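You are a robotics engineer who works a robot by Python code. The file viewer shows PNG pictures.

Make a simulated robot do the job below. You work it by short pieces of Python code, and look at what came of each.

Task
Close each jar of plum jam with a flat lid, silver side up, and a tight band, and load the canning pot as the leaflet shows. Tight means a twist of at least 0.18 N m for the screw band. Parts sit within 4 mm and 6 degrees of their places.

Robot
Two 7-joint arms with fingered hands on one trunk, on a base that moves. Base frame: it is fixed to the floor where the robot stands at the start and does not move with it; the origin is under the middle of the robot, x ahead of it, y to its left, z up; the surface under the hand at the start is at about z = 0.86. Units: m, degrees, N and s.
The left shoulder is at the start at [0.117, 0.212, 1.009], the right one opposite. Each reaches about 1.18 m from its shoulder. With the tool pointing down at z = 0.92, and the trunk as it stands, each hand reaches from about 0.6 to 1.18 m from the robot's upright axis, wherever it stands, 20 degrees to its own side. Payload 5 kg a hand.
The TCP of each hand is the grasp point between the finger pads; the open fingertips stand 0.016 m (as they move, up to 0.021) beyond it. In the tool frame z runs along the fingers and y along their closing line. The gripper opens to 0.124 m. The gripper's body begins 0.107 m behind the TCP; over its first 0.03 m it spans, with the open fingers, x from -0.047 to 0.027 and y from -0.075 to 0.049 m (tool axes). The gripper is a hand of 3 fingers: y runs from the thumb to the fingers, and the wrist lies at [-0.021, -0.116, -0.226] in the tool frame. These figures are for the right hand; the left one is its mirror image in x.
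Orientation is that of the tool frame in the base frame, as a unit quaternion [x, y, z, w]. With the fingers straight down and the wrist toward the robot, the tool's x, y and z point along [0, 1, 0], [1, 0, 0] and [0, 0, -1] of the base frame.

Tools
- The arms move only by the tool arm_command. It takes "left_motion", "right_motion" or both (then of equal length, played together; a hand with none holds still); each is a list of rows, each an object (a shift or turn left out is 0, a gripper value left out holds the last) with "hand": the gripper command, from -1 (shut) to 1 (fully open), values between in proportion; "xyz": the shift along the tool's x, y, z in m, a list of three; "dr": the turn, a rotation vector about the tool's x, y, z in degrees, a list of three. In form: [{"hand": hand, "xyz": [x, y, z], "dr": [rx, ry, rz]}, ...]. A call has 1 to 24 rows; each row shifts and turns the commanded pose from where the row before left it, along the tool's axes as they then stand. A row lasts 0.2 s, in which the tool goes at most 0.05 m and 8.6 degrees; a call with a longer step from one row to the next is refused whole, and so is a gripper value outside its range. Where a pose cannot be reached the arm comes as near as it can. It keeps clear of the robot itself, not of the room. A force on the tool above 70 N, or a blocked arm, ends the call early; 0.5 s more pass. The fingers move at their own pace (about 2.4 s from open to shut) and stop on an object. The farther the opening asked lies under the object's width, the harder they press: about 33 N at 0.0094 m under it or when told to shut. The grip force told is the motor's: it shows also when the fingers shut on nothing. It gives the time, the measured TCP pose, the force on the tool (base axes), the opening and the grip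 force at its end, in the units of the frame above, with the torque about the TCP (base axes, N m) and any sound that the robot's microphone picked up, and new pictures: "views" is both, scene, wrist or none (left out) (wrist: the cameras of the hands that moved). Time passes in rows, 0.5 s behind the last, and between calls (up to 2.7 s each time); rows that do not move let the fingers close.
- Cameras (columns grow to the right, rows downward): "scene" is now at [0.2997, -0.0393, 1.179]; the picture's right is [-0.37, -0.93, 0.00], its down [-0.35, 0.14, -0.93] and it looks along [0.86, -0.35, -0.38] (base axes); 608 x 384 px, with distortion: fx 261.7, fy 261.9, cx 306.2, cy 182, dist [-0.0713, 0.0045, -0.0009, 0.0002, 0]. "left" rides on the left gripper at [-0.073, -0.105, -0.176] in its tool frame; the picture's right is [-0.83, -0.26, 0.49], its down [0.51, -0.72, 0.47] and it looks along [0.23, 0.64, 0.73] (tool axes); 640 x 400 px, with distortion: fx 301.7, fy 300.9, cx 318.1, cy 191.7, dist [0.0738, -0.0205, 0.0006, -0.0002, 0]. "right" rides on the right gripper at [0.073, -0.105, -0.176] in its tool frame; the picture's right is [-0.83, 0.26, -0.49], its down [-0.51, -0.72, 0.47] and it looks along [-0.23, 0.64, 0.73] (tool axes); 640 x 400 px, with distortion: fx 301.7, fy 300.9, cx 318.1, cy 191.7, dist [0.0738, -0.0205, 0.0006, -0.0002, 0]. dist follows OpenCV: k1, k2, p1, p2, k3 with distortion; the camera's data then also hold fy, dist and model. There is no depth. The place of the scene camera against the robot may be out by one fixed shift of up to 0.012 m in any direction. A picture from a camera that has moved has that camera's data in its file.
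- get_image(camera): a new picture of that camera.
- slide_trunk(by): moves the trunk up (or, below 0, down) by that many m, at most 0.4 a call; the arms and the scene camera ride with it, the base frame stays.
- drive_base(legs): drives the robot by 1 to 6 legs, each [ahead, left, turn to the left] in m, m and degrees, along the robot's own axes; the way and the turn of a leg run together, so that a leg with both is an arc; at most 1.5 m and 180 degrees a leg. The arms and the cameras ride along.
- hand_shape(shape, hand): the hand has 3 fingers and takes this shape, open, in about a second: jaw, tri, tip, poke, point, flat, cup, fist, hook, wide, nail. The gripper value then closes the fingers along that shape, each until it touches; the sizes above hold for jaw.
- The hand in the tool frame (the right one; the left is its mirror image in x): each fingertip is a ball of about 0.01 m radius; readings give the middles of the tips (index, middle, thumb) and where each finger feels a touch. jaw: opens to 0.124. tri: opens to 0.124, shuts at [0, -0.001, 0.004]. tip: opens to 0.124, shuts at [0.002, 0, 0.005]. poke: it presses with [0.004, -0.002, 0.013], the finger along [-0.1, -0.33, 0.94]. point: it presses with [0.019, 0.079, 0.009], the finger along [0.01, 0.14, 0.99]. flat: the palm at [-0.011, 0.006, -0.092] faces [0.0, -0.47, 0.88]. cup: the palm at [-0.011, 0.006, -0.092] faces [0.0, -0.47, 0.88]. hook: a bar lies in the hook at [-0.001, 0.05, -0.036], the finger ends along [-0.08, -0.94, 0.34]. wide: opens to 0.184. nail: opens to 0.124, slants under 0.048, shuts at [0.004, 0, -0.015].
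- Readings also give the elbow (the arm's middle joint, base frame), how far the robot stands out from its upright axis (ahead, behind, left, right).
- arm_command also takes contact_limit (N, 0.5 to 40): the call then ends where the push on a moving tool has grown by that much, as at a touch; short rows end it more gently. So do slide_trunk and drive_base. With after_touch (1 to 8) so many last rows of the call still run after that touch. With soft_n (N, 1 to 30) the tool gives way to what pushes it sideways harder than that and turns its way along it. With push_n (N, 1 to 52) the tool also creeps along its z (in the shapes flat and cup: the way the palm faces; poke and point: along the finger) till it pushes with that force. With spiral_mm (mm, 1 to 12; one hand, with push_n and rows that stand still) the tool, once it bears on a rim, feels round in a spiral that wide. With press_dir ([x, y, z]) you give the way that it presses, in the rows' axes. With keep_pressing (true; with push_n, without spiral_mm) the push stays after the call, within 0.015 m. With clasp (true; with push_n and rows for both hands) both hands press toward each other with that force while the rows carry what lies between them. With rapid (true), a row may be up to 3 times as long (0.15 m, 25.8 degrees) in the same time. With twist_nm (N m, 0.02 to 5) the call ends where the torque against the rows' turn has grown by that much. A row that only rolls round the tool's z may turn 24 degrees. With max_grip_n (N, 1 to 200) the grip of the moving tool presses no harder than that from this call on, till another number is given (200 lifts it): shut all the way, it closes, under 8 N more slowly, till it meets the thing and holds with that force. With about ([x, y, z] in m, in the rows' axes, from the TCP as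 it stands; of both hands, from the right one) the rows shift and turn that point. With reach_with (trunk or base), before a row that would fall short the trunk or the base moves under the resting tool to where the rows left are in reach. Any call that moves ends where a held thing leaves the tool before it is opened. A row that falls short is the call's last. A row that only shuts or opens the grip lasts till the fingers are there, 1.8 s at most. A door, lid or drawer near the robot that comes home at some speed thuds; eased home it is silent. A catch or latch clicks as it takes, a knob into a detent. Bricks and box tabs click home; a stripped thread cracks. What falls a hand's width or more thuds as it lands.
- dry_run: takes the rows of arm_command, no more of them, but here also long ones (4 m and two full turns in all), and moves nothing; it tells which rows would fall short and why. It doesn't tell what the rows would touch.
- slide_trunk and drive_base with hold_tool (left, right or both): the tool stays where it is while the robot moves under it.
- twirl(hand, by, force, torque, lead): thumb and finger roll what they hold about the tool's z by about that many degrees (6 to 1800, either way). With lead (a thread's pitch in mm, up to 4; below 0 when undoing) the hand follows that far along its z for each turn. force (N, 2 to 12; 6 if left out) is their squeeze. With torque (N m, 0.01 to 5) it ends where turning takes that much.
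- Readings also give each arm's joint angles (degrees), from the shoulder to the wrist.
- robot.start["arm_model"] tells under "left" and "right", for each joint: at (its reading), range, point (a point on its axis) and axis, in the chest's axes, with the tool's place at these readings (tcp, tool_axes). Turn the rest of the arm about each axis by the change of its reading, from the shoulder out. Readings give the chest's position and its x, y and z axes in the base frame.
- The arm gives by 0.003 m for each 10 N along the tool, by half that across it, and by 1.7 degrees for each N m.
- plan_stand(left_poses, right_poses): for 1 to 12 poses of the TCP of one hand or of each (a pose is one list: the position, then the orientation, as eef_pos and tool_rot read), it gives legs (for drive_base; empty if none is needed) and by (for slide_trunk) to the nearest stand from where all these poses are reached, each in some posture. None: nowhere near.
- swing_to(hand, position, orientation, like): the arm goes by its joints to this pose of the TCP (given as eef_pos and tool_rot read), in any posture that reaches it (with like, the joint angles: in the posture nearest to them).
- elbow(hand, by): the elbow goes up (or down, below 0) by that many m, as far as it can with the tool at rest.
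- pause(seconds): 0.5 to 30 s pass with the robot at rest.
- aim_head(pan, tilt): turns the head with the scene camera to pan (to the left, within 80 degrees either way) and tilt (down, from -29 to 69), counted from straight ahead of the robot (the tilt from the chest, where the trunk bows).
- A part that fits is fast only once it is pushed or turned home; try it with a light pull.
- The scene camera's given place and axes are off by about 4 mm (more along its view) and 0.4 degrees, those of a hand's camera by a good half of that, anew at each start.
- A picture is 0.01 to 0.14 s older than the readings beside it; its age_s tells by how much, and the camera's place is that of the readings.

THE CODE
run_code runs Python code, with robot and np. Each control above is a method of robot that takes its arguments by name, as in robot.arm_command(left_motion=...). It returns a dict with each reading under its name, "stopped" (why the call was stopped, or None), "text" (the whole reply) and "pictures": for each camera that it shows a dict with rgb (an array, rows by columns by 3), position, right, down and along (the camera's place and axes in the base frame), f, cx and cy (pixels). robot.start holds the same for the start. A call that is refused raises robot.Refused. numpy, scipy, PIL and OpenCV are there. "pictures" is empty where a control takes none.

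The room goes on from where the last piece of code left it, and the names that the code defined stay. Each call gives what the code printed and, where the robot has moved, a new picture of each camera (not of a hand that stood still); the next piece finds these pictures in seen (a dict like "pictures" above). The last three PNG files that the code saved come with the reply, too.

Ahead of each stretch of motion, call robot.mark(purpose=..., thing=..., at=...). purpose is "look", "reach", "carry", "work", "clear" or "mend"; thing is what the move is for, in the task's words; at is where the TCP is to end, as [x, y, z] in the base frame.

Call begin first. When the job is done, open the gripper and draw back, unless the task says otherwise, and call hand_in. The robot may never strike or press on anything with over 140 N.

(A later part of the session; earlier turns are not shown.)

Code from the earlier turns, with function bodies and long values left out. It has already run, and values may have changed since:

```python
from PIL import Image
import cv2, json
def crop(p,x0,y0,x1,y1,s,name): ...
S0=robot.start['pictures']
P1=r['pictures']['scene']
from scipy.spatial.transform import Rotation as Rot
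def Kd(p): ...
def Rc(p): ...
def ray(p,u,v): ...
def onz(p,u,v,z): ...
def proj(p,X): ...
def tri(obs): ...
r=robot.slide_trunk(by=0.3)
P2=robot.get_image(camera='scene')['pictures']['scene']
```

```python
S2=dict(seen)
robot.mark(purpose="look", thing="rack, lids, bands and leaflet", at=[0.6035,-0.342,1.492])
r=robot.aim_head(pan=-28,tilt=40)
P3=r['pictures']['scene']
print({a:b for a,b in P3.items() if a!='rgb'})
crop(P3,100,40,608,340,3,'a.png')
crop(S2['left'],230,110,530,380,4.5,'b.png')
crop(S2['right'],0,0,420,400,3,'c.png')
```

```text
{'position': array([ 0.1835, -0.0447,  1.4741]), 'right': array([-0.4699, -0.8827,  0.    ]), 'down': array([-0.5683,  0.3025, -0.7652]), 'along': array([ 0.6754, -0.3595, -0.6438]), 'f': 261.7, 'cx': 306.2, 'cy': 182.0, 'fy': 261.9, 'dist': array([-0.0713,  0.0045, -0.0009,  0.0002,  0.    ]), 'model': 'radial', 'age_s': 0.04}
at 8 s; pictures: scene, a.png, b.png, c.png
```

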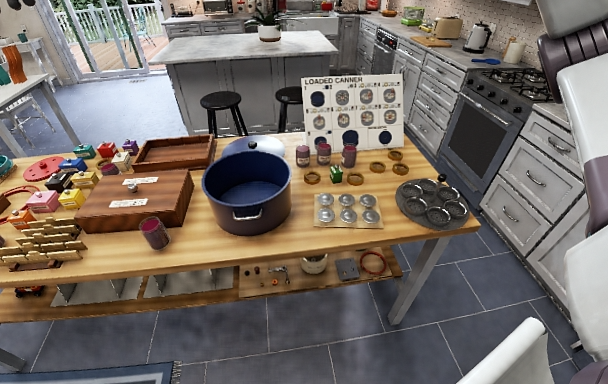

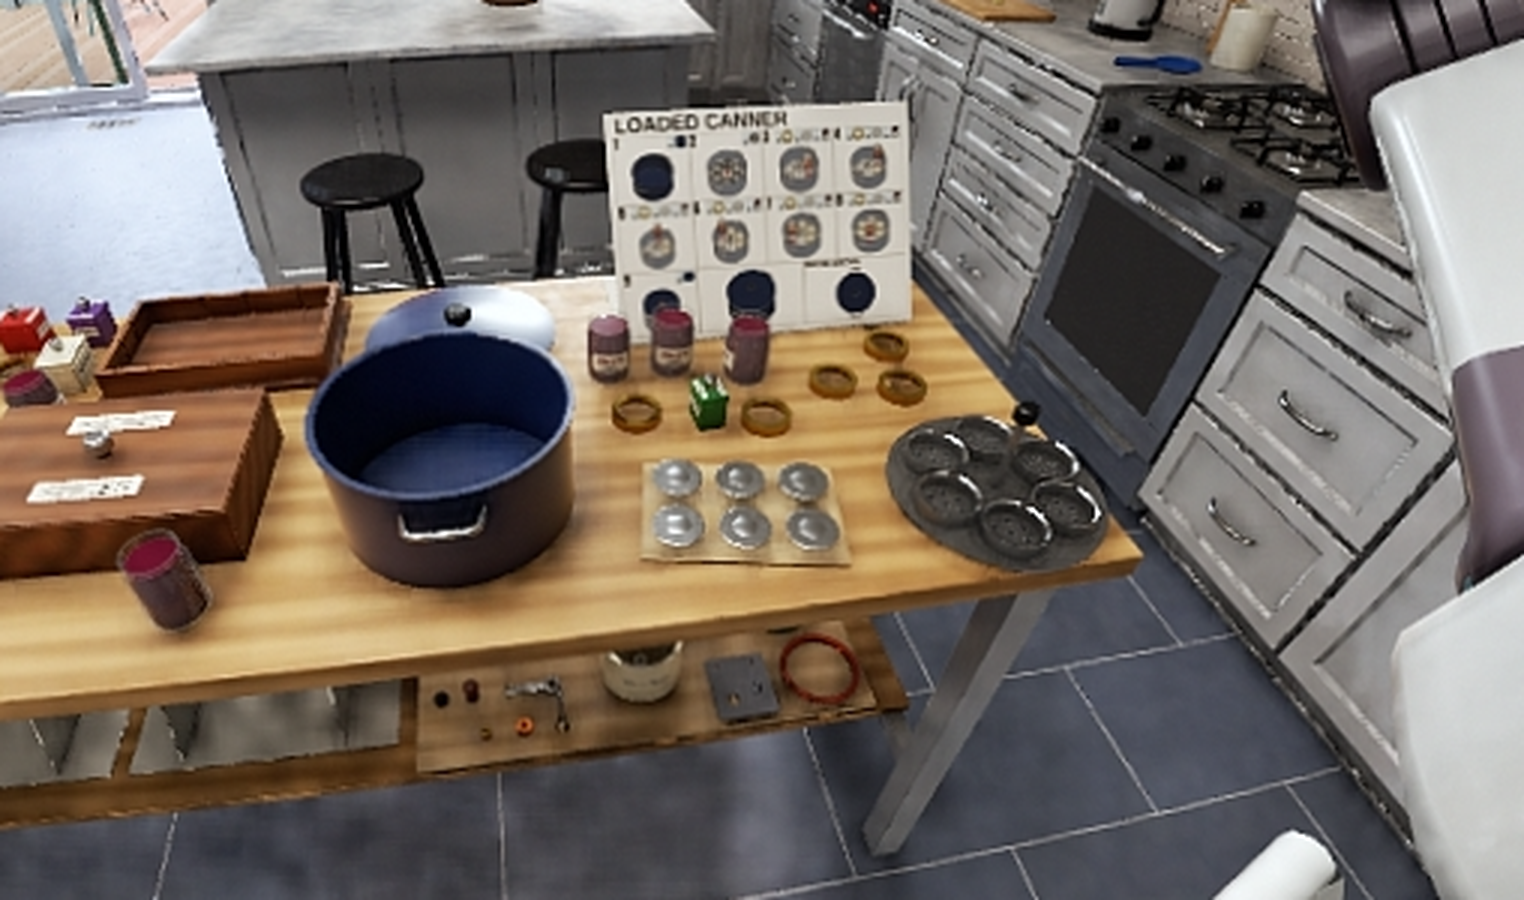

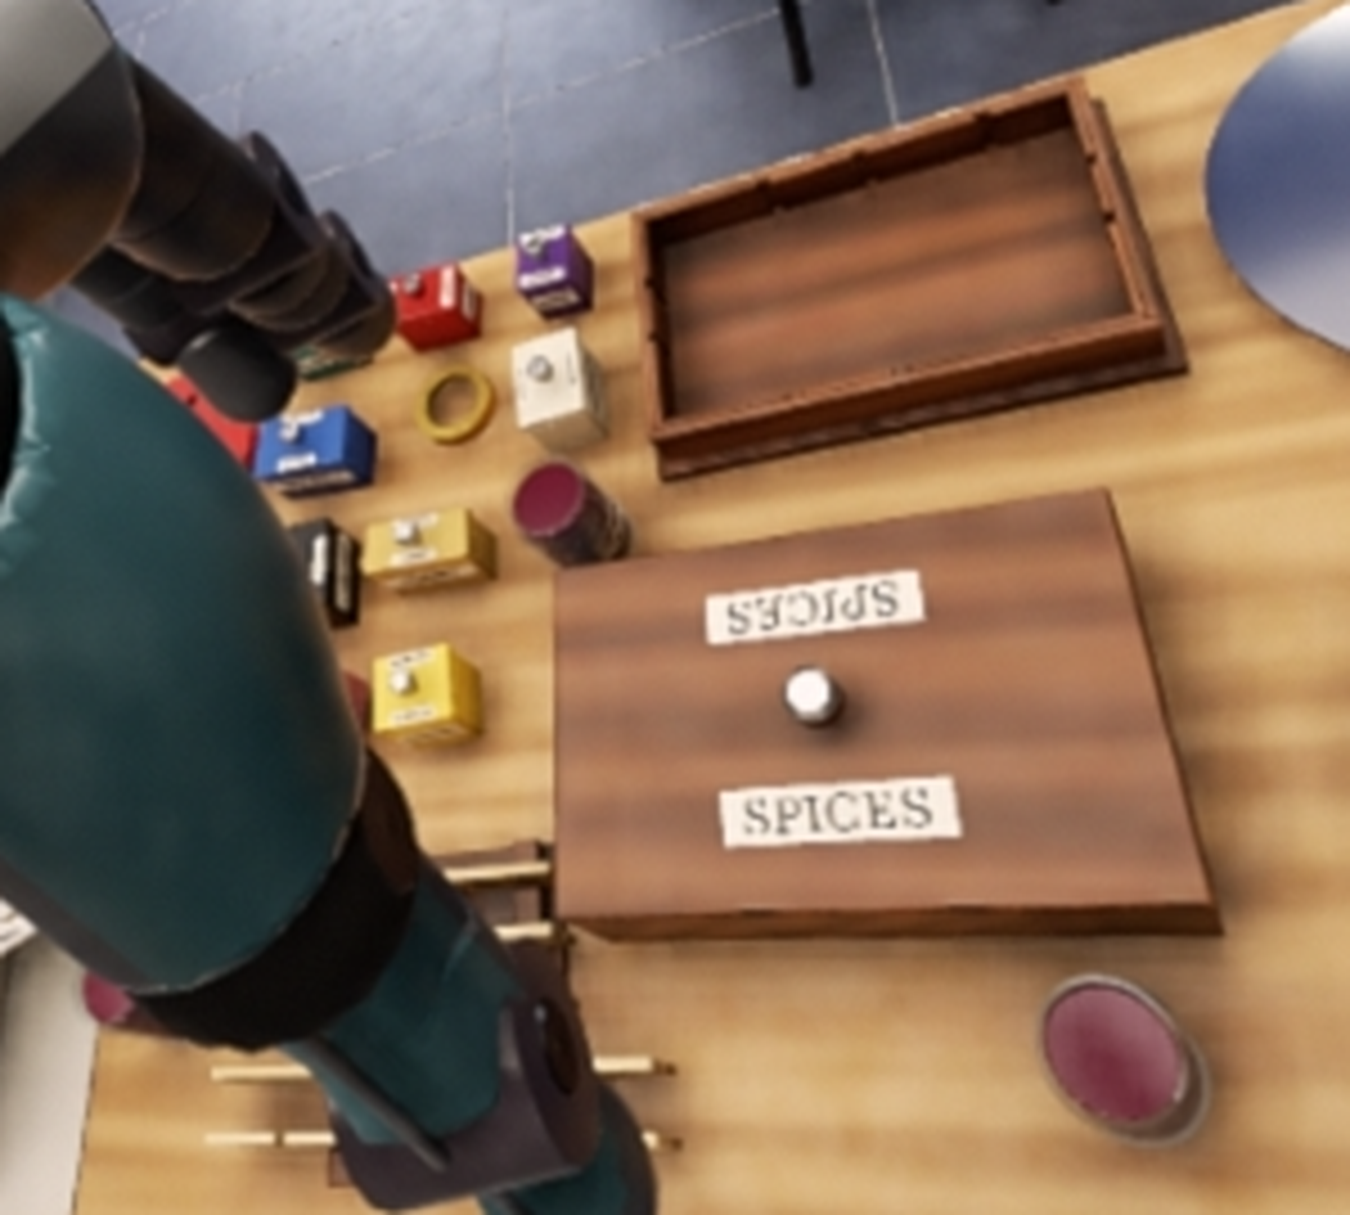

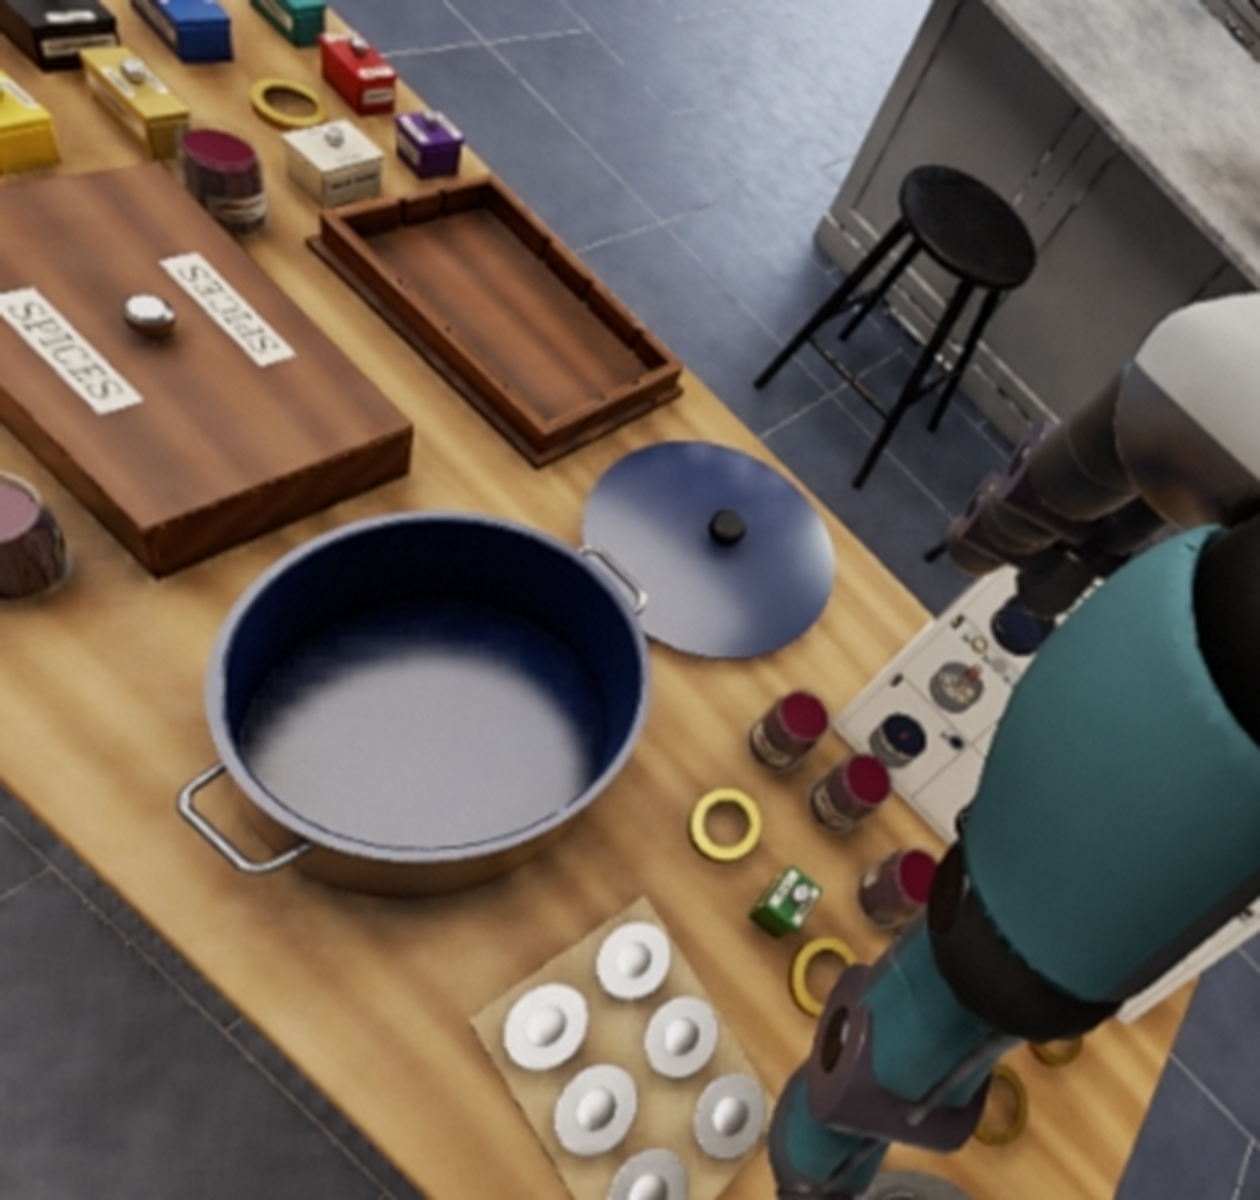

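```python
def z2(U,V,s,x0=0,y0=0): return (U/s-0.5+x0,V/s-0.5+y0)
print(tri([(S0['scene'],*z2(892,611,2.4)),(S0['right'],*z2(434,752,2.4)),(S2['right'],*z2(470,1019,3)),(P3,*z2(642,558,3,100,40))]))
# spice box bottom corner front right
print(tri([(S0['scene'],*z2(1035,667,6,0,130)),(S0['right'],*z2(62,242,2.4)),(S2['right'],*z2(157,577,3)),(S0['left'],*z2(1167,668,2.4)),(S2['left'],*z2(1223,934,4.5,230,110))]))
def ortho(p,z,x0,x1,y0,y1,res=0.001,grid=0.1,name=None):
    xs=np.arange(x1,x0,-res); ys=np.arange(y1,y0,-res)
    Y,X=np.meshgrid(ys,xs); P=np.stack([X.ravel(),Y.ravel(),np.full(X.size,z)],1)
    Xc=(P-np.array(p['position']))@Rc(p); K,d=Kd(p)
    zc=np.maximum(Xc[:,2],1e-3); x=Xc[:,0]/zc; y=Xc[:,1]/zc; r2=x*x+y*y
    f=1+d[0]*r2+d[1]*r2*r2
    u=K[0,0]*(x*f+2*d[2]*x*y+d[3]*(r2+2*x*x))+K[0,2]; v=K[1,1]*(y*f+d[2]*(r2+2*y*y)+2*d[3]*x*y)+K[1,2]
    bad=(r2>2.6)|(Xc[:,2]<0.01); u[bad]=-10; v[bad]=-10
    im=cv2.remap(np.ascontiguousarray(p['rgb']).astype(np.uint8),u.reshape(X.shape).astype(np.float32),v.reshape(X.shape).astype(np.float32),cv2.INTER_CUBIC)
    if grid:
        for gx in np.arange(np.ceil(x0/grid)*grid,x1,grid):
            r_=int(round((x1-gx)/res)); 
            ov=im.copy(); cv2.line(ov,(0,r_),(im.shape[1],r_),(0,255,255),1); im=cv2.addWeighted(ov,0.45,im,0.55,0); cv2.putText(im,'%.2f'%gx,(2,r_-2),0,0.45,(0,255,0),1)
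        for gy in np.arange(np.ceil(y0/grid)*grid,y1,grid):
            c=int(round((y1-gy)/res)); 
            ov=im.copy(); cv2.line(ov,(c,0),(c,im.shape[0]),(0,255,255),1); im=cv2.addWeighted(ov,0.45,im,0.55,0); cv2.putText(im,'%.2f'%gy,(c+2,12),0,0.45,(0,255,0),1)
    if name: Image.fromarray(im).save(name)
    return im
ortho(P3,0.86,0.2,1.5,-1.0,0.5,name='a.png')
ortho(S2['right'],0.86,0.2,1.5,-1.0,0.5,name='b.png')
ortho(P2,0.86,0.5,1.8,-0.2,1.3,name='c.png');
```

```text
(array([ 0.60326874, -0.29377353,  0.89129429]), [array([ 4.26, -1.81]), array([ 0.58, -4.94]), array([-0.64, -1.91]), array([0.59, 2.59])])
(array([0.78920029, 0.05152727, 0.87781661]), [array([-1.68,  2.44]), array([ 1.61, -3.92]), array([ 2.76, -1.13]), array([2.78, 1.15]), array([1.87, 2.23])])
at 8 s; pictures: a.png, b.png, c.png
```

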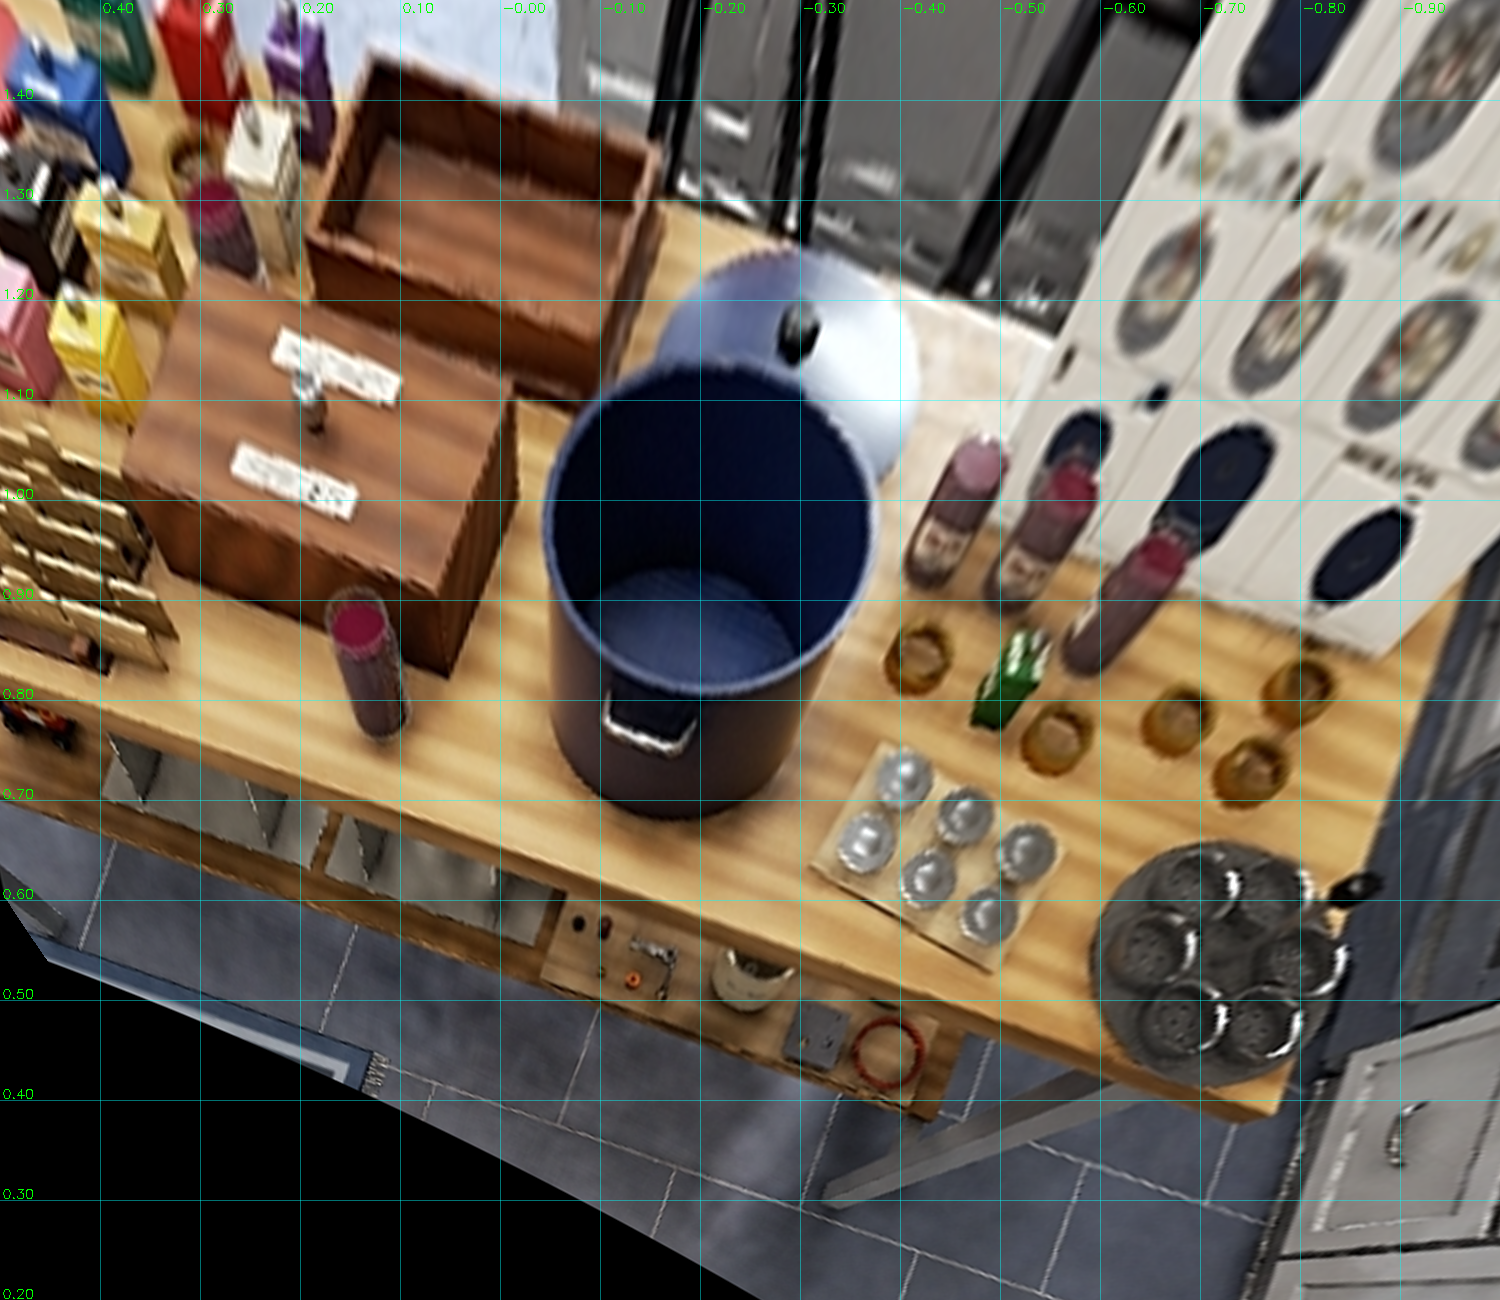

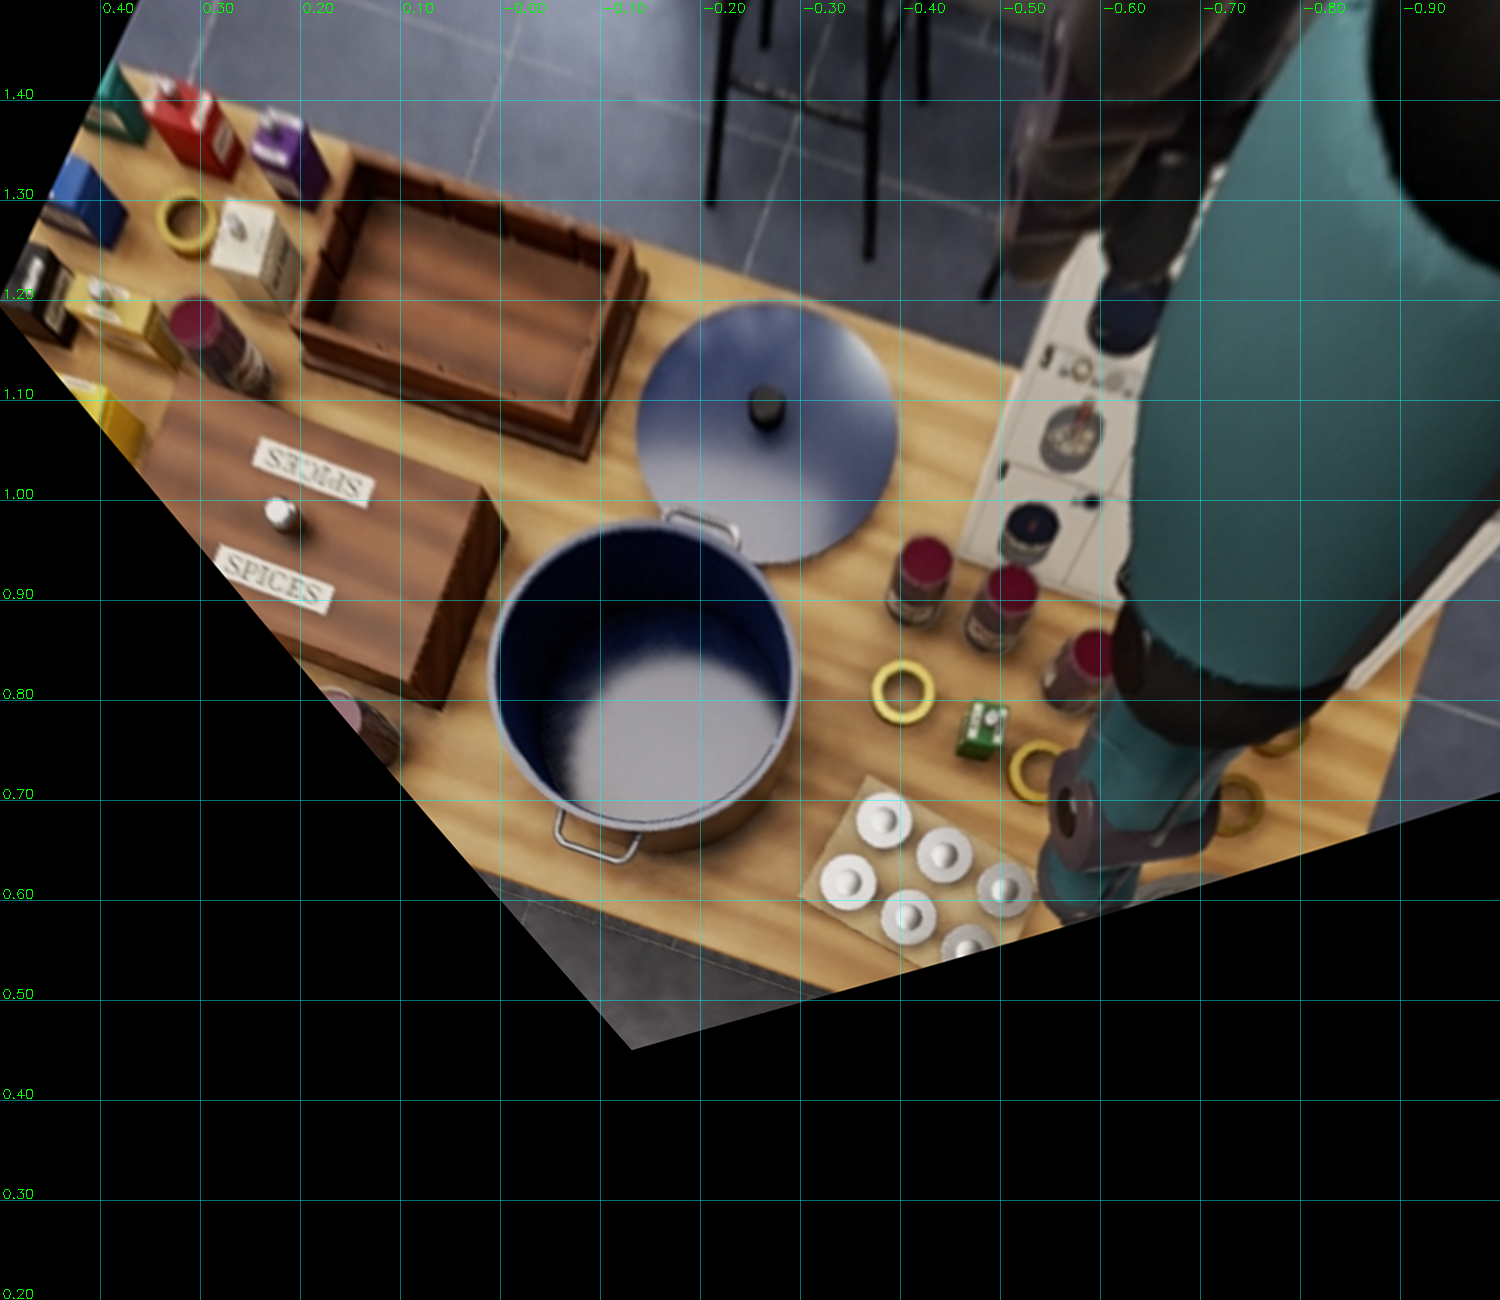

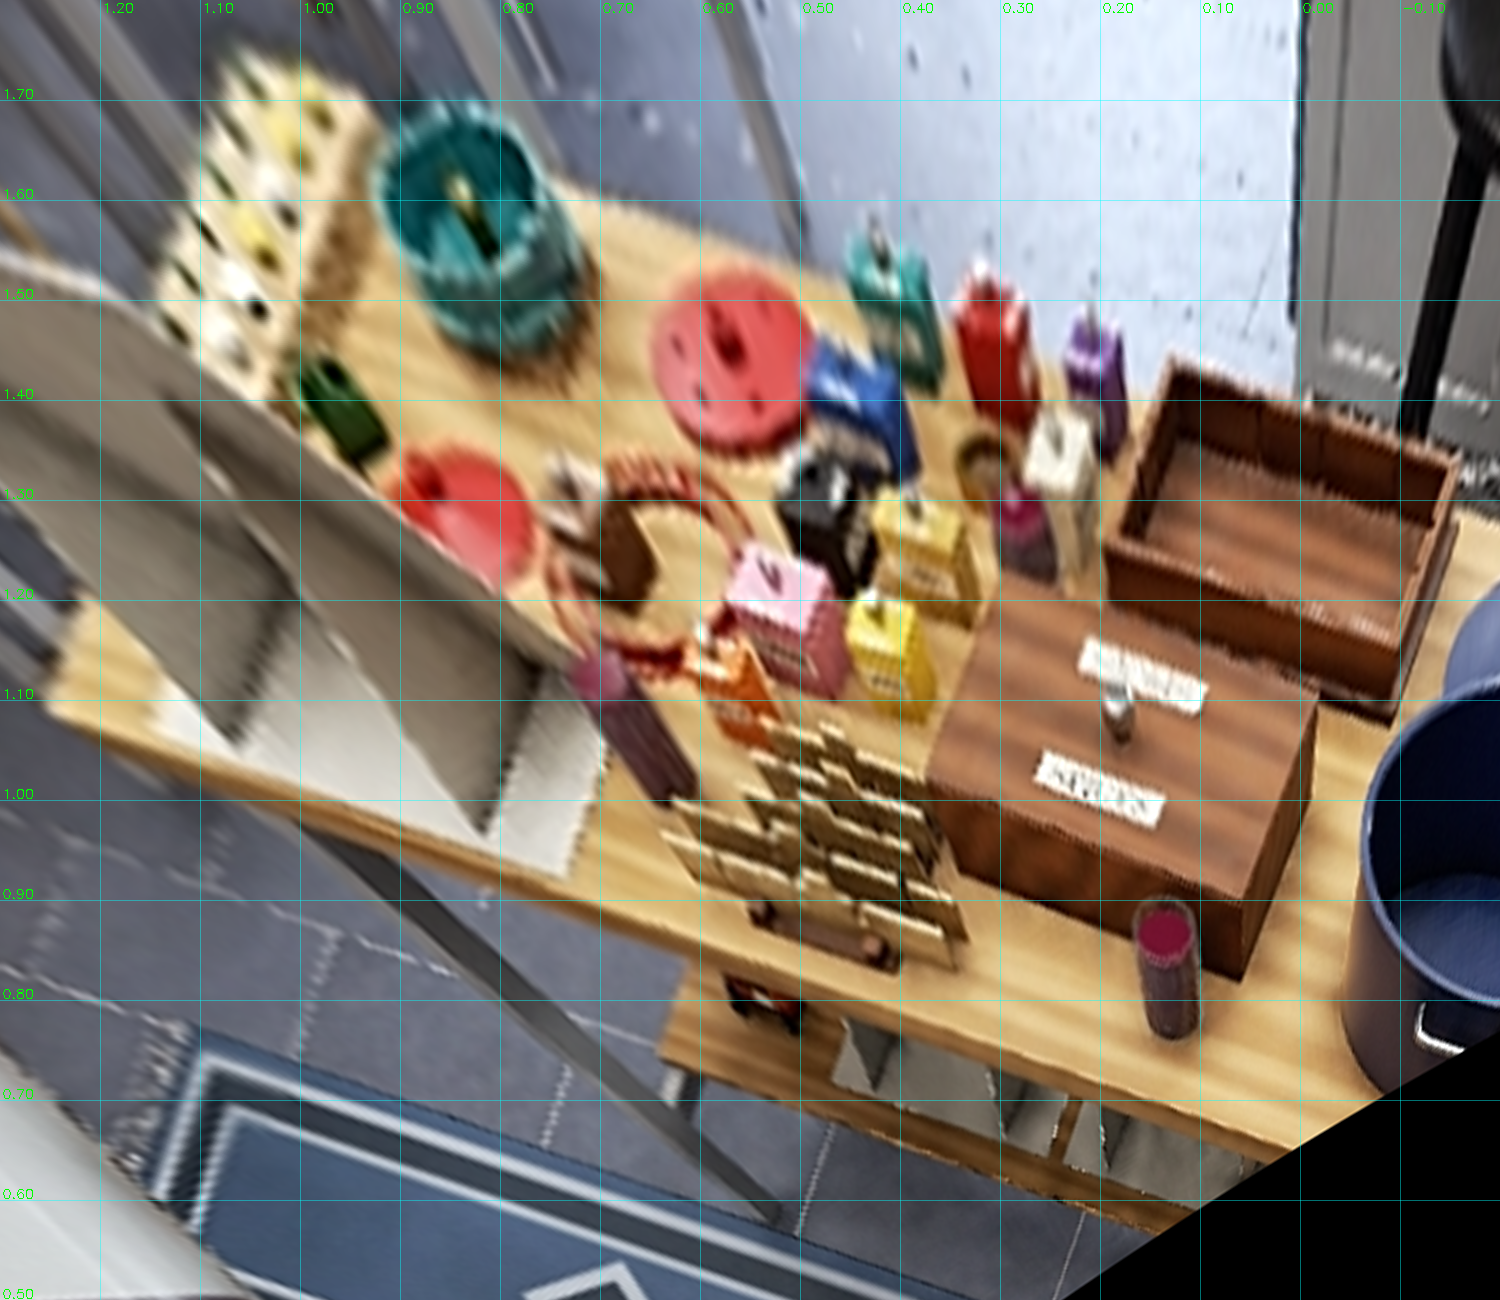

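```python
print(tri([(S0['right'],*z2(434,752,2.4)),(S2['right'],*z2(470,1019,3))]))
print(tri([(S0['right'],*z2(62,242,2.4)),(S2['right'],*z2(157,577,3)),(S0['left'],*z2(1167,668,2.4)),(S2['left'],*z2(1223,934,4.5,230,110))]))
print(tri([(S0['scene'],*z2(1035,667,6,0,130)),(P1,*z2(1141,615,2.5)),(P2,*z2(1083,806,2.5)),(P3,*z2(247,559,3,100,40))]))
for p,uv in [(S0['right'],z2(62,242,2.4)),(S2['right'],z2(157,577,3)),(S0['left'],z2(1167,668,2.4)),(S2['left'],z2(1223,934,4.5,230,110)),(S0['scene'],z2(1035,667,6,0,130)),(P1,z2(1141,615,2.5)),(P2,z2(1083,806,2.5)),(P3,z2(247,559,3,100,40))]:
    print(np.round(p['position'],3),onz(p,*uv,0.86).round(4))
```

```text
(array([ 0.60539262, -0.29825031,  0.8545071 ]), [array([-0.09, -0.07]), array([0.06, 0.05])])
(array([0.79117453, 0.05410808, 0.86892924]), [array([ 2.05, -1.52]), array([ 2.78, -0.48]), array([0.55, 2.4 ]), array([0.2, 2.5])])
(array([0.82550876, 0.0552102 , 0.85881565]), [array([-0.47,  0.83]), array([0.74, 0.85]), array([1.56, 0.07]), array([-1.64,  0.15])])
[ 0.496 -0.271  1.37 ] [0.7924 0.0595 0.86  ]
[ 0.5   -0.271  1.669] [0.7909 0.0607 0.86  ]
[0.672 0.084 1.334] [0.7964 0.0523 0.86  ]
[0.675 0.084 1.63 ] [0.7966 0.0513 0.86  ]
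[ 0.3   -0.039  1.179] [0.8265 0.0541 0.86  ]
[0.288 0.06  1.179] [0.826 0.057 0.86 ]
[0.187 0.06  1.506] [0.8222 0.0591 0.86  ]
[ 0.184 -0.045  1.474] [0.8225 0.0503 0.86  ]
at 8 s; pictures: none, as the robot has not moved
```

```python
from scipy.optimize import least_squares
AM=robot.start['arm_model']
def fk_chest(side,q,allp=False):
    m=AM[side]; R=np.eye(3); t=np.zeros(3); pts=[]; axs=[]
    for i in range(7):
        p=np.array(m['point'][i]); a=np.array(m['axis'][i]); a=a/np.linalg.norm(a)
        pts.append(R@p+t); axs.append(R@a)
        Ri=Rot.from_rotvec(a*np.radians(q[i]-m['at'][i])).as_matrix()
        t=R@(p-Ri@p)+t; R=R@Ri
    T=np.array(m['tool_axes']).T; u,s,vt=np.linalg.svd(T); T=u@vt
    if allp: return R@np.array(m['tcp'])+t,R@T,np.array(pts),np.array(axs)
    return R@np.array(m['tcp'])+t,R@T
def chest_of(r): return np.array(r['chest position']),np.array(r['chest axes']).T
def fk(side,q,ch):
    p,R=fk_chest(side,q); return ch[0]+ch[1]@p,ch[1]@R
st=robot.get_image(camera='scene'); print(st.keys())
for s in ['left','right']:
    p,R=fk(s,r[s+'_joint angles'],chest_of(r)); print(p,r[s+'_eef_pos'],Rot.from_matrix(R).as_quat(),r[s+'_tool_rot'])
def Rz(a): return Rot.from_euler('z',a,degrees=True).as_matrix()
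RD=np.array([[0,1,0],[1,0,0],[0,0,-1.]]).T
def down(yaw): return Rz(yaw)@RD
def ik(side,p,R,ch,q0,w=0.002,margin=2):
    rg=np.array(AM[side]['range'],float); lo=rg[:,0]+margin; hi=rg[:,1]-margin
    pc=ch[1].T@(np.array(p)-ch[0]); Rc_=ch[1].T@R; q=np.clip(np.array(q0,float),lo,hi)
    for it in range(80):
        P,RR,pts,axs=fk_chest(side,q,True)
        e=np.r_[pc-P,0.3*Rot.from_matrix(Rc_@RR.T).as_rotvec()]
        if np.linalg.norm(e)<2e-4: break
        J=np.r_[np.cross(axs,P-pts).T,0.3*axs.T]
        act=np.ones(7,bool)
        for k in range(3):
            Ja=J*act; dq=Ja.T@np.linalg.solve(Ja@Ja.T+1e-4*np.eye(6),e)
            bad=act&(((q<=lo+1e-6)&(dq<0))|((q>=hi-1e-6)&(dq>0)))
            if not bad.any(): break
            act&=~bad
        dq=np.degrees(dq); m=np.abs(dq).max()
        if m>15: dq*=15/m
        q=np.clip(q+dq,lo,hi)
    return q,np.linalg.norm(e),ch[0]+ch[1]@pts[3]
def chest_model(bx,by,h,up):
    x=np.interp(up,[0,0.3],[0.1044,0.0345]); z=1.0214+up*0.992; pit=np.interp(up,[0,0.3],[40,19.8])
    return np.array([bx,by,0])+Rz(h)@np.array([x,0,z]),Rz(h)@Rot.from_euler('y',pit,degrees=True).as_matrix()
TH=-18.4
def uv2xy(u,v): return (Rz(TH)@np.array([u,v,0]))[:2]
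def xy2uv(x,y): return (Rz(-TH)@np.array([x,y,0]))[:2]
qR0=[120,55,-46,105,-99,100,-139]
for up in [0,0.15,0.3]:
  for bu,bv in [(0,0.25),(-0.08,0.25),(0,0.35),(0,0.1)]:
    ch=chest_model(*uv2xy(bu,bv),TH,up); W=np.r_[uv2xy(0.67,0.36),0.94]
    q0,e,el=ik('right',W,down(TH+30),ch,qR0); res=[]
    for sg in (1,-1):
        q=q0.copy(); a=30
        while abs(a)<300:
            q2,e2,el=ik('right',W,down(TH+a+sg*5),ch,q)
            if e2>1e-3 or np.abs(q2-q).max()>25: break
            q=q2;a+=sg*5
        res.append((a,q.round(0).tolist(),el.round(2).tolist()))
    print(up,bu,bv,round(e,4),res)
```

```text
dict_keys(['stopped', 'text', 'taken', 'pictures'])
[0.77643406 0.15577995 1.45819652] [0.7763, 0.1552, 1.457] [ 7.07622337e-01  7.06590441e-01  5.52821170e-04 -5.21520865e-04] [0.708, 0.706, 0.0, -0.001]
[ 0.60194106 -0.3427556   1.49433005] [0.6006, -0.343, 1.4943] [ 7.06852494e-01  7.07360568e-01  3.12226828e-04 -6.94254793e-04] [0.707, 0.707, -0.001, 0.0]
0 0 0.25 0.0001 [(70, [119.0, 24.0, -57.0, 109.0, -98.0, 84.0, -169.0], [0.48, -0.32, 0.94]), (-280, [168.0, 26.0, -117.0, 107.0, -47.0, 38.0, 161.0], [0.41, -0.29, 1.27])]
0 -0.08 0.25 0.0 [(60, [120.0, 22.0, -58.0, 100.0, -103.0, 83.0, -168.0], [0.39, -0.3, 1.08]), (-290, [168.0, 22.0, -122.0, 97.0, -46.0, 37.0, 164.0], [0.35, -0.24, 1.27])]
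0 0 0.35 0.0 [(65, [116.0, 35.0, -52.0, 115.0, -95.0, 85.0, -170.0], [0.44, -0.29, 0.93]), (-285, [168.0, 39.0, -117.0, 112.0, -54.0, 42.0, 164.0], [0.37, -0.27, 1.24])]
0 0 0.1 0.0 [(75, [124.0, 9.0, -64.0, 97.0, -100.0, 79.0, -170.0], [0.49, -0.39, 1.06]), (-110, [165.0, -21.0, -120.0, 60.0, -42.0, 113.0, -5.0], [0.49, -0.07, 1.24])]
0.15 0 0.25 0.0 [(65, [103.0, 28.0, -69.0, 109.0, -108.0, 70.0, -168.0], [0.43, -0.33, 1.23]), (-295, [161.0, 12.0, -141.0, 109.0, -44.0, 10.0, 170.0], [0.42, -0.15, 1.47])]
0.15 -0.08 0.25 0.0 [(60, [108.0, 26.0, -74.0, 98.0, -105.0, 65.0, -170.0], [0.37, -0.3, 1.17]), (-300, [158.0, 10.0, -143.0, 98.0, -30.0, 14.0, 158.0], [0.37, -0.14, 1.43])]
0.15 0 0.35 0.0002 [(60, [99.0, 39.0, -64.0, 115.0, -106.0, 71.0, -169.0], [0.39, -0.29, 1.24]), (-295, [160.0, 27.0, -141.0, 114.0, -56.0, 16.0, 170.0], [0.4, -0.17, 1.44])]
0.15 0 0.1 0.0002 [(70, [107.0, 12.0, -74.0, 97.0, -109.0, 68.0, -168.0], [0.47, -0.35, 1.21]), (-300, [164.0, -9.0, -142.0, 99.0, -14.0, 6.0, 162.0], [0.41, -0.15, 1.47])]
0.3 0 0.25 0.0 [(65, [96.0, 29.0, -90.0, 101.0, -110.0, 49.0, -170.0], [0.44, -0.26, 1.39]), (-280, [104.0, 28.0, -100.0, 96.0, -88.0, 42.0, 165.0], [0.38, -0.28, 1.12])]
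0.3 -0.08 0.25 0.0 [(55, [88.0, 24.0, -77.0, 91.0, -116.0, 57.0, -170.0], [0.37, -0.25, 1.31]), (-300, [131.0, 9.0, -142.0, 89.0, -50.0, 9.0, 169.0], [0.4, -0.15, 1.46])]
0.3 0 0.35 0.0 [(60, [95.0, 40.0, -90.0, 107.0, -109.0, 48.0, -170.0], [0.42, -0.22, 1.42]), (-285, [102.0, 39.0, -98.0, 102.0, -90.0, 43.0, 165.0], [0.35, -0.25, 1.13])]
0.3 0 0.1 0.0001 [(70, [99.0, 12.0, -94.0, 88.0, -106.0, 47.0, -170.0], [0.45, -0.33, 1.31]), (-105, [105.0, -21.0, -106.0, 47.0, -88.0, 113.0, -7.0], [0.49, -0.07, 1.27])]
at 8 s; pictures: none, as the robot has not moved
```

```python
def side_R(psi,phi):
    R0=np.array([[0,0,-1],[0,1,0],[1,0,0.]]).T
    return Rz(psi)@Rot.from_euler('y',phi,degrees=True).as_matrix()@R0
rng=np.random.default_rng(0)
def ik_all(side,p,R,ch,n=25):
    rg=np.array(AM[side]['range'],float); out=[]
    for i in range(n):
        q,e,el=ik(side,p,R,ch,rng.uniform(rg[:,0],rg[:,1]))
        if e<1e-3: out.append((q.round(0).tolist(),el.round(2).tolist()))
    return out
def follow(side,poses,ch,q):
    q=np.array(q,float); worst=0; log=[]
    for p,R in poses:
        q,e,el=ik(side,p,R,ch,q); worst=max(worst,e); log.append((q.copy(),e,el))
    return q,worst,el,log
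def interp(p0,R0,p1,R1,n):
    rv=Rot.from_matrix(R0.T@R1).as_rotvec()
    return [(np.array(p0)+(np.array(p1)-p0)*t,R0@Rot.from_rotvec(rv*t).as_matrix()) for t in np.arange(1,n+1)/n]
Wxy=uv2xy(0.655,0.39); print(Wxy)
for up in [0.0,0.15,0.3]:
  for name,(bx,by,h) in dict(now=(0,0,0),B=(*uv2xy(0.0,0.58),TH),B2=(*uv2xy(0.03,0.55),TH+10)).items():
    ch=chest_model(bx,by,h,up); W=np.r_[Wxy,0.94]
    q0,e,el=ik('right',W,down(h+30),ch,qR0); res=[]
    for sg in (1,-1):
        q=q0.copy(); a=30
        while abs(a)<320:
            q2,e2,el=ik('right',W,down(h+a+sg*5),ch,q)
            if e2>1e-3 or np.abs(q2-q).max()>25: break
            q=q2;a+=sg*5
        res.append(a+h)
    print(up,name,'roll',res)
    qL=[139,37,-54,97,-110,105,-130]; p0,R0=fk('left',qL,ch)
    for psi in (-35,-60):
        q,w,el,_=follow('left',interp(p0,R0,np.r_[Wxy,0.895],side_R(TH+psi,15),20),ch,qL)
        print('    left',psi,round(w,4),q.round(0),el.round(2))
```

```text
[0.74461691 0.16331153]
0.0 now roll [65, -290]
    left -35 0.0002 [  62.   52.  -22.  136. -162.   55.  -55.] [0.27 0.58 0.74]
    left -60 0.0 [  69.   64.  -29.  124. -116.   27.  -90.] [0.26 0.64 0.83]
0.0 B roll [26.6, -118.4]
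    left -35 0.0002 [ 149.    1. -114.  128. -149.  113.   30.] [0.79 0.55 1.15]
    left -60 0.0092 [ 168.    2. -132.  134. -162.   81.   42.] [0.73 0.58 1.28]
0.0 B2 roll [36.6, -73.4]
    left -35 0.0001 [ 147.   -6. -110.  128. -151.  112.   28.] [0.79 0.56 1.14]
    left -60 0.0142 [ 168.   -4. -126.  134. -162.   80.   41.] [0.73 0.59 1.28]
0.15 now roll [60, -305]
    left -35 0.0 [  34.   27.   -8.  125. -162.   44.  -87.] [0.15 0.42 0.73]
    left -60 0.0001 [  60.   62.  -46.  113. -119.   10.  -97.] [0.23 0.62 0.96]
0.15 B roll [26.6, -318.4]
    left -35 0.0002 [ 126.   -2. -126.  118. -162.  110.   34.] [0.77 0.53 1.19]
    left -60 0.0532 [ 149.  -14. -145.  124. -162.   84.   57.] [0.68 0.46 1.36]
0.15 B2 roll [31.6, -313.4]
    left -35 0.0002 [ 127.  -10. -126.  119. -162.  108.   36.] [0.76 0.53 1.2 ]
    left -60 0.0631 [ 153.  -21. -145.  125. -162.   80.   60.] [0.67 0.46 1.38]
0.3 now roll [60, -300]
    left -35 0.0001 [  21.   22.  -11.  107. -160.   25.  -96.] [0.09 0.39 0.87]
    left -60 0.0002 [  59.   57.  -69.   96. -130.   -7.  -89.] [0.25 0.59 1.09]
0.3 B roll [26.6, -318.4]
    left -35 0.0001 [ 109.  -11. -142.  102. -162.  101.   48.] [0.71 0.48 1.28]
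    left -60 0.0817 [ 120.  -13. -145.  109. -162.   85.   47.] [0.7  0.47 1.37]
0.3 B2 roll [31.6, -313.4]
    left -35 0.0002 [ 110.  -20. -144.  104. -162.  100.   50.] [0.7  0.47 1.29]
    left -60 0.0857 [ 123.  -21. -145.  111. -162.   83.   49.] [0.69 0.46 1.38]
at 8 s; pictures: none, as the robot has not moved
```

```python
C=[]
for a,b in [((835,219),(603,113)),((1114,220),(906,102)),((1138,425),(911,322))]:
    X,e=tri([(S0['scene'],*z2(*a,2.4)),(P3,*z2(*b,3,100,40))]); print(X,e); C.append(X-[0.03,0,0])
C.append(C[0]+C[2]-C[1])
print('rack knob',tri([(S0['scene'],*z2(972,182,4,320,140)),(P3,*z2(1026,408,3,100,40))]))
def tool_of(r,s): return np.array(r[s+'_eef_pos'],float),Rot.from_quat(r[s+'_tool_rot']).as_matrix()
p0,R0=tool_of(robot.start,'right'); camR_t=R0.T@(S0['right']['position']-p0); camR_R=R0.T@Rc(S0['right'])
p0,R0=tool_of(robot.start,'left'); camL_t=R0.T@(S0['left']['position']-p0); camL_R=R0.T@Rc(S0['left'])
print(camR_t,camR_R,camL_t,camL_R)
def vcam(side,p,R):
    t,M=(camR_t,camR_R) if side=='right' else (camL_t,camL_R)
    d=dict(S0[side]); d['position']=np.array(p)+R@t; W=R@M; d['right'],d['down'],d['along']=W.T; return d
def pitch_down(yaw,pit): return Rz(yaw)@Rot.from_euler('y',-pit,degrees=True).as_matrix()@RD
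im=S0['right']['rgb'].copy()
for col,(p,R) in zip([(255,0,0),(0,255,0),(0,0,255)],[((0.68,-0.72,1.08),pitch_down(-42,25)),((0.66,-0.74,1.1),pitch_down(-35,20)),((0.64,-0.72,1.08),pitch_down(-45,25))]):
    uv=proj(vcam('right',p,R),np.array(C)); print(uv.round()); cv2.polylines(im,[uv.astype(np.int32)],True,col,1)
crop(im,0,0,640,400,2,'a.png')
```

```text
[ 1.11327022 -0.51663416  1.13378582] [array([-0.62, -0.16]), array([0.54, 0.14])]
[ 0.96080009 -0.89933557  1.13880773] [array([0.24, 0.09]), array([-0.18, -0.09])]
[ 0.82529253 -0.85719053  0.87401176] [array([0.28, 0.16]), array([-0.19, -0.14])]
rack knob (array([ 0.52719724, -0.69406422,  0.98657282]), [array([-0.52, -0.34]), array([0.27, 0.26])])
[ 0.07225138 -0.10520223 -0.1767    ] [[-0.83051048 -0.50622027 -0.23236477]
 [ 0.26080459 -0.72202912  0.64082362]
 [-0.49217203  0.47160894  0.73167732]] [-0.0718 -0.1038 -0.1748] [[-0.82944846  0.50788828  0.23251827]
 [-0.26253767 -0.72188615  0.64027678]
 [ 0.49304079  0.47003178  0.73210716]]
[[ -89. -173.]
 [ 327.   88.]
 [ 259.  276.]
 [-220.  192.]]
[[ -38. -152.]
 [ 335.   87.]
 [ 257.  266.]
 [-145.  157.]]
[[-115. -189.]
 [ 303.   68.]
 [ 242.  252.]
 [-239.  168.]]
at 8 s; pictures: a.png
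```

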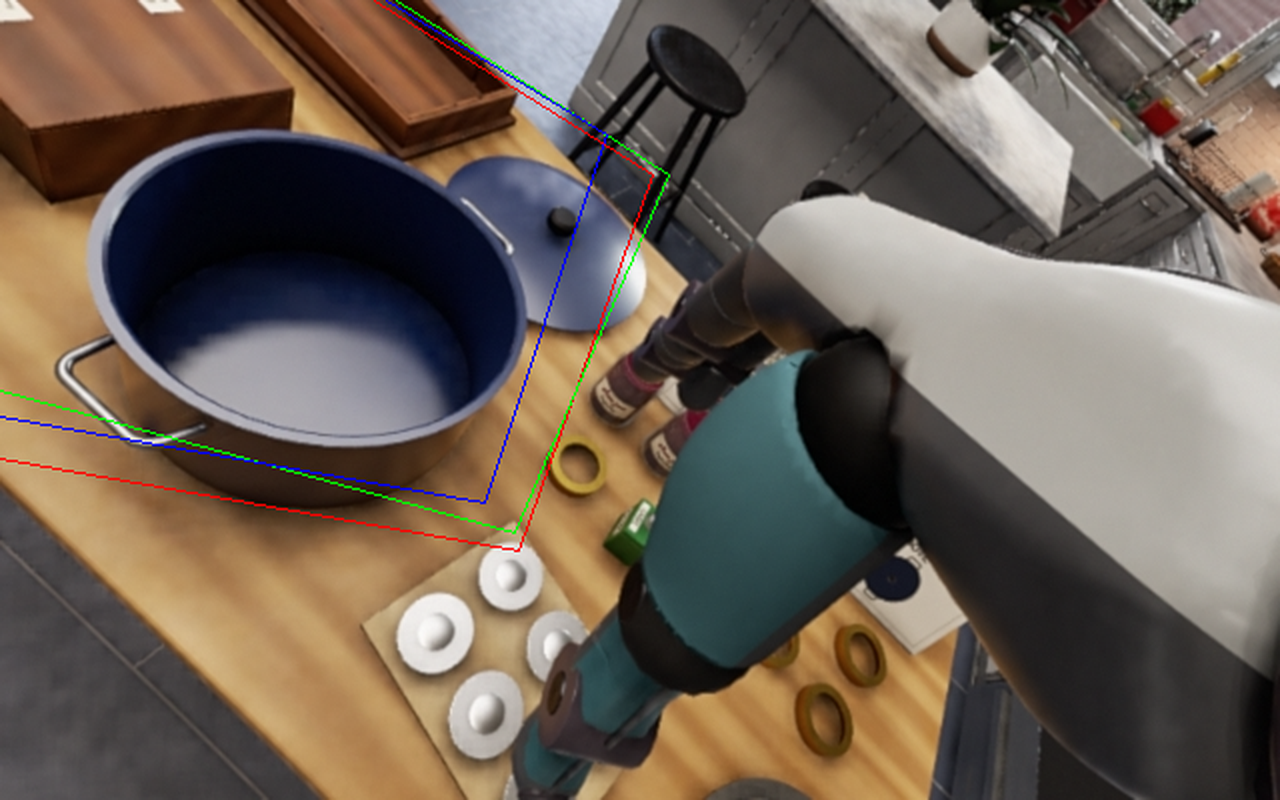

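```python
C=np.array(C)
free=np.array([[3,3],[636,3],[636,140],[500,125],[420,92],[385,100],[325,160],[295,195],[305,290],[250,370],[250,397],[3,397]],np.float32)
pts=[C[0]+(C[1]-C[0])*a+(C[3]-C[0])*b for a in np.linspace(0.03,0.97,5) for b in (0.1,0.4,0.68)]
pts=np.array(pts); nrm=np.cross(C[1]-C[0],C[3]-C[0]); nrm/=np.linalg.norm(nrm); 
if nrm[0]>0: nrm=-nrm
best=[]
for i in range(30000):
    p=np.array([rng.uniform(.55,.85),rng.uniform(-.8,-.5),rng.uniform(1.05,1.25)]); yaw=rng.uniform(-50,0); pit=rng.uniform(10,45)
    R=pitch_down(yaw,pit)
    if ((p+R@[0,0.09,0.015])-C[0])@nrm<0.08: continue
    c=vcam('right',p,R); uv=proj(c,pts)
    if min(cv2.pointPolygonTest(free,(float(a),float(b)),False) for a,b in uv)<0: continue
    ar=cv2.contourArea(cv2.convexHull(uv.astype(np.float32))); best.append((ar,p.round(3),round(yaw),round(pit)))
best.sort(key=lambda x:-x[0]); print(*best[:12],sep='\n')
```

```text
(33958.531233697155, array([ 0.648, -0.572,  1.156]), -49, 24)
(33008.150356594575, array([ 0.638, -0.594,  1.14 ]), -44, 26)
(32554.753061491614, array([ 0.662, -0.64 ,  1.217]), -39, 21)
(32431.2527813938, array([ 0.659, -0.774,  1.209]), -19, 20)
(32393.942560965545, array([ 0.654, -0.649,  1.214]), -38, 20)
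(32329.27796923097, array([ 0.63 , -0.598,  1.143]), -43, 30)
(32171.18517559411, array([ 0.658, -0.576,  1.187]), -49, 17)
(32016.18755541776, array([ 0.632, -0.787,  1.113]), -14, 36)
(31849.214556481107, array([ 0.684, -0.596,  1.226]), -49, 14)
(31681.04209291235, array([ 0.622, -0.654,  1.211]), -39, 17)
(31574.231429896878, array([ 0.612, -0.638,  1.167]), -38, 27)
(31570.761772761052, array([ 0.675, -0.578,  1.201]), -47, 26)
at 8 s; pictures: none, as the robot has not moved
```

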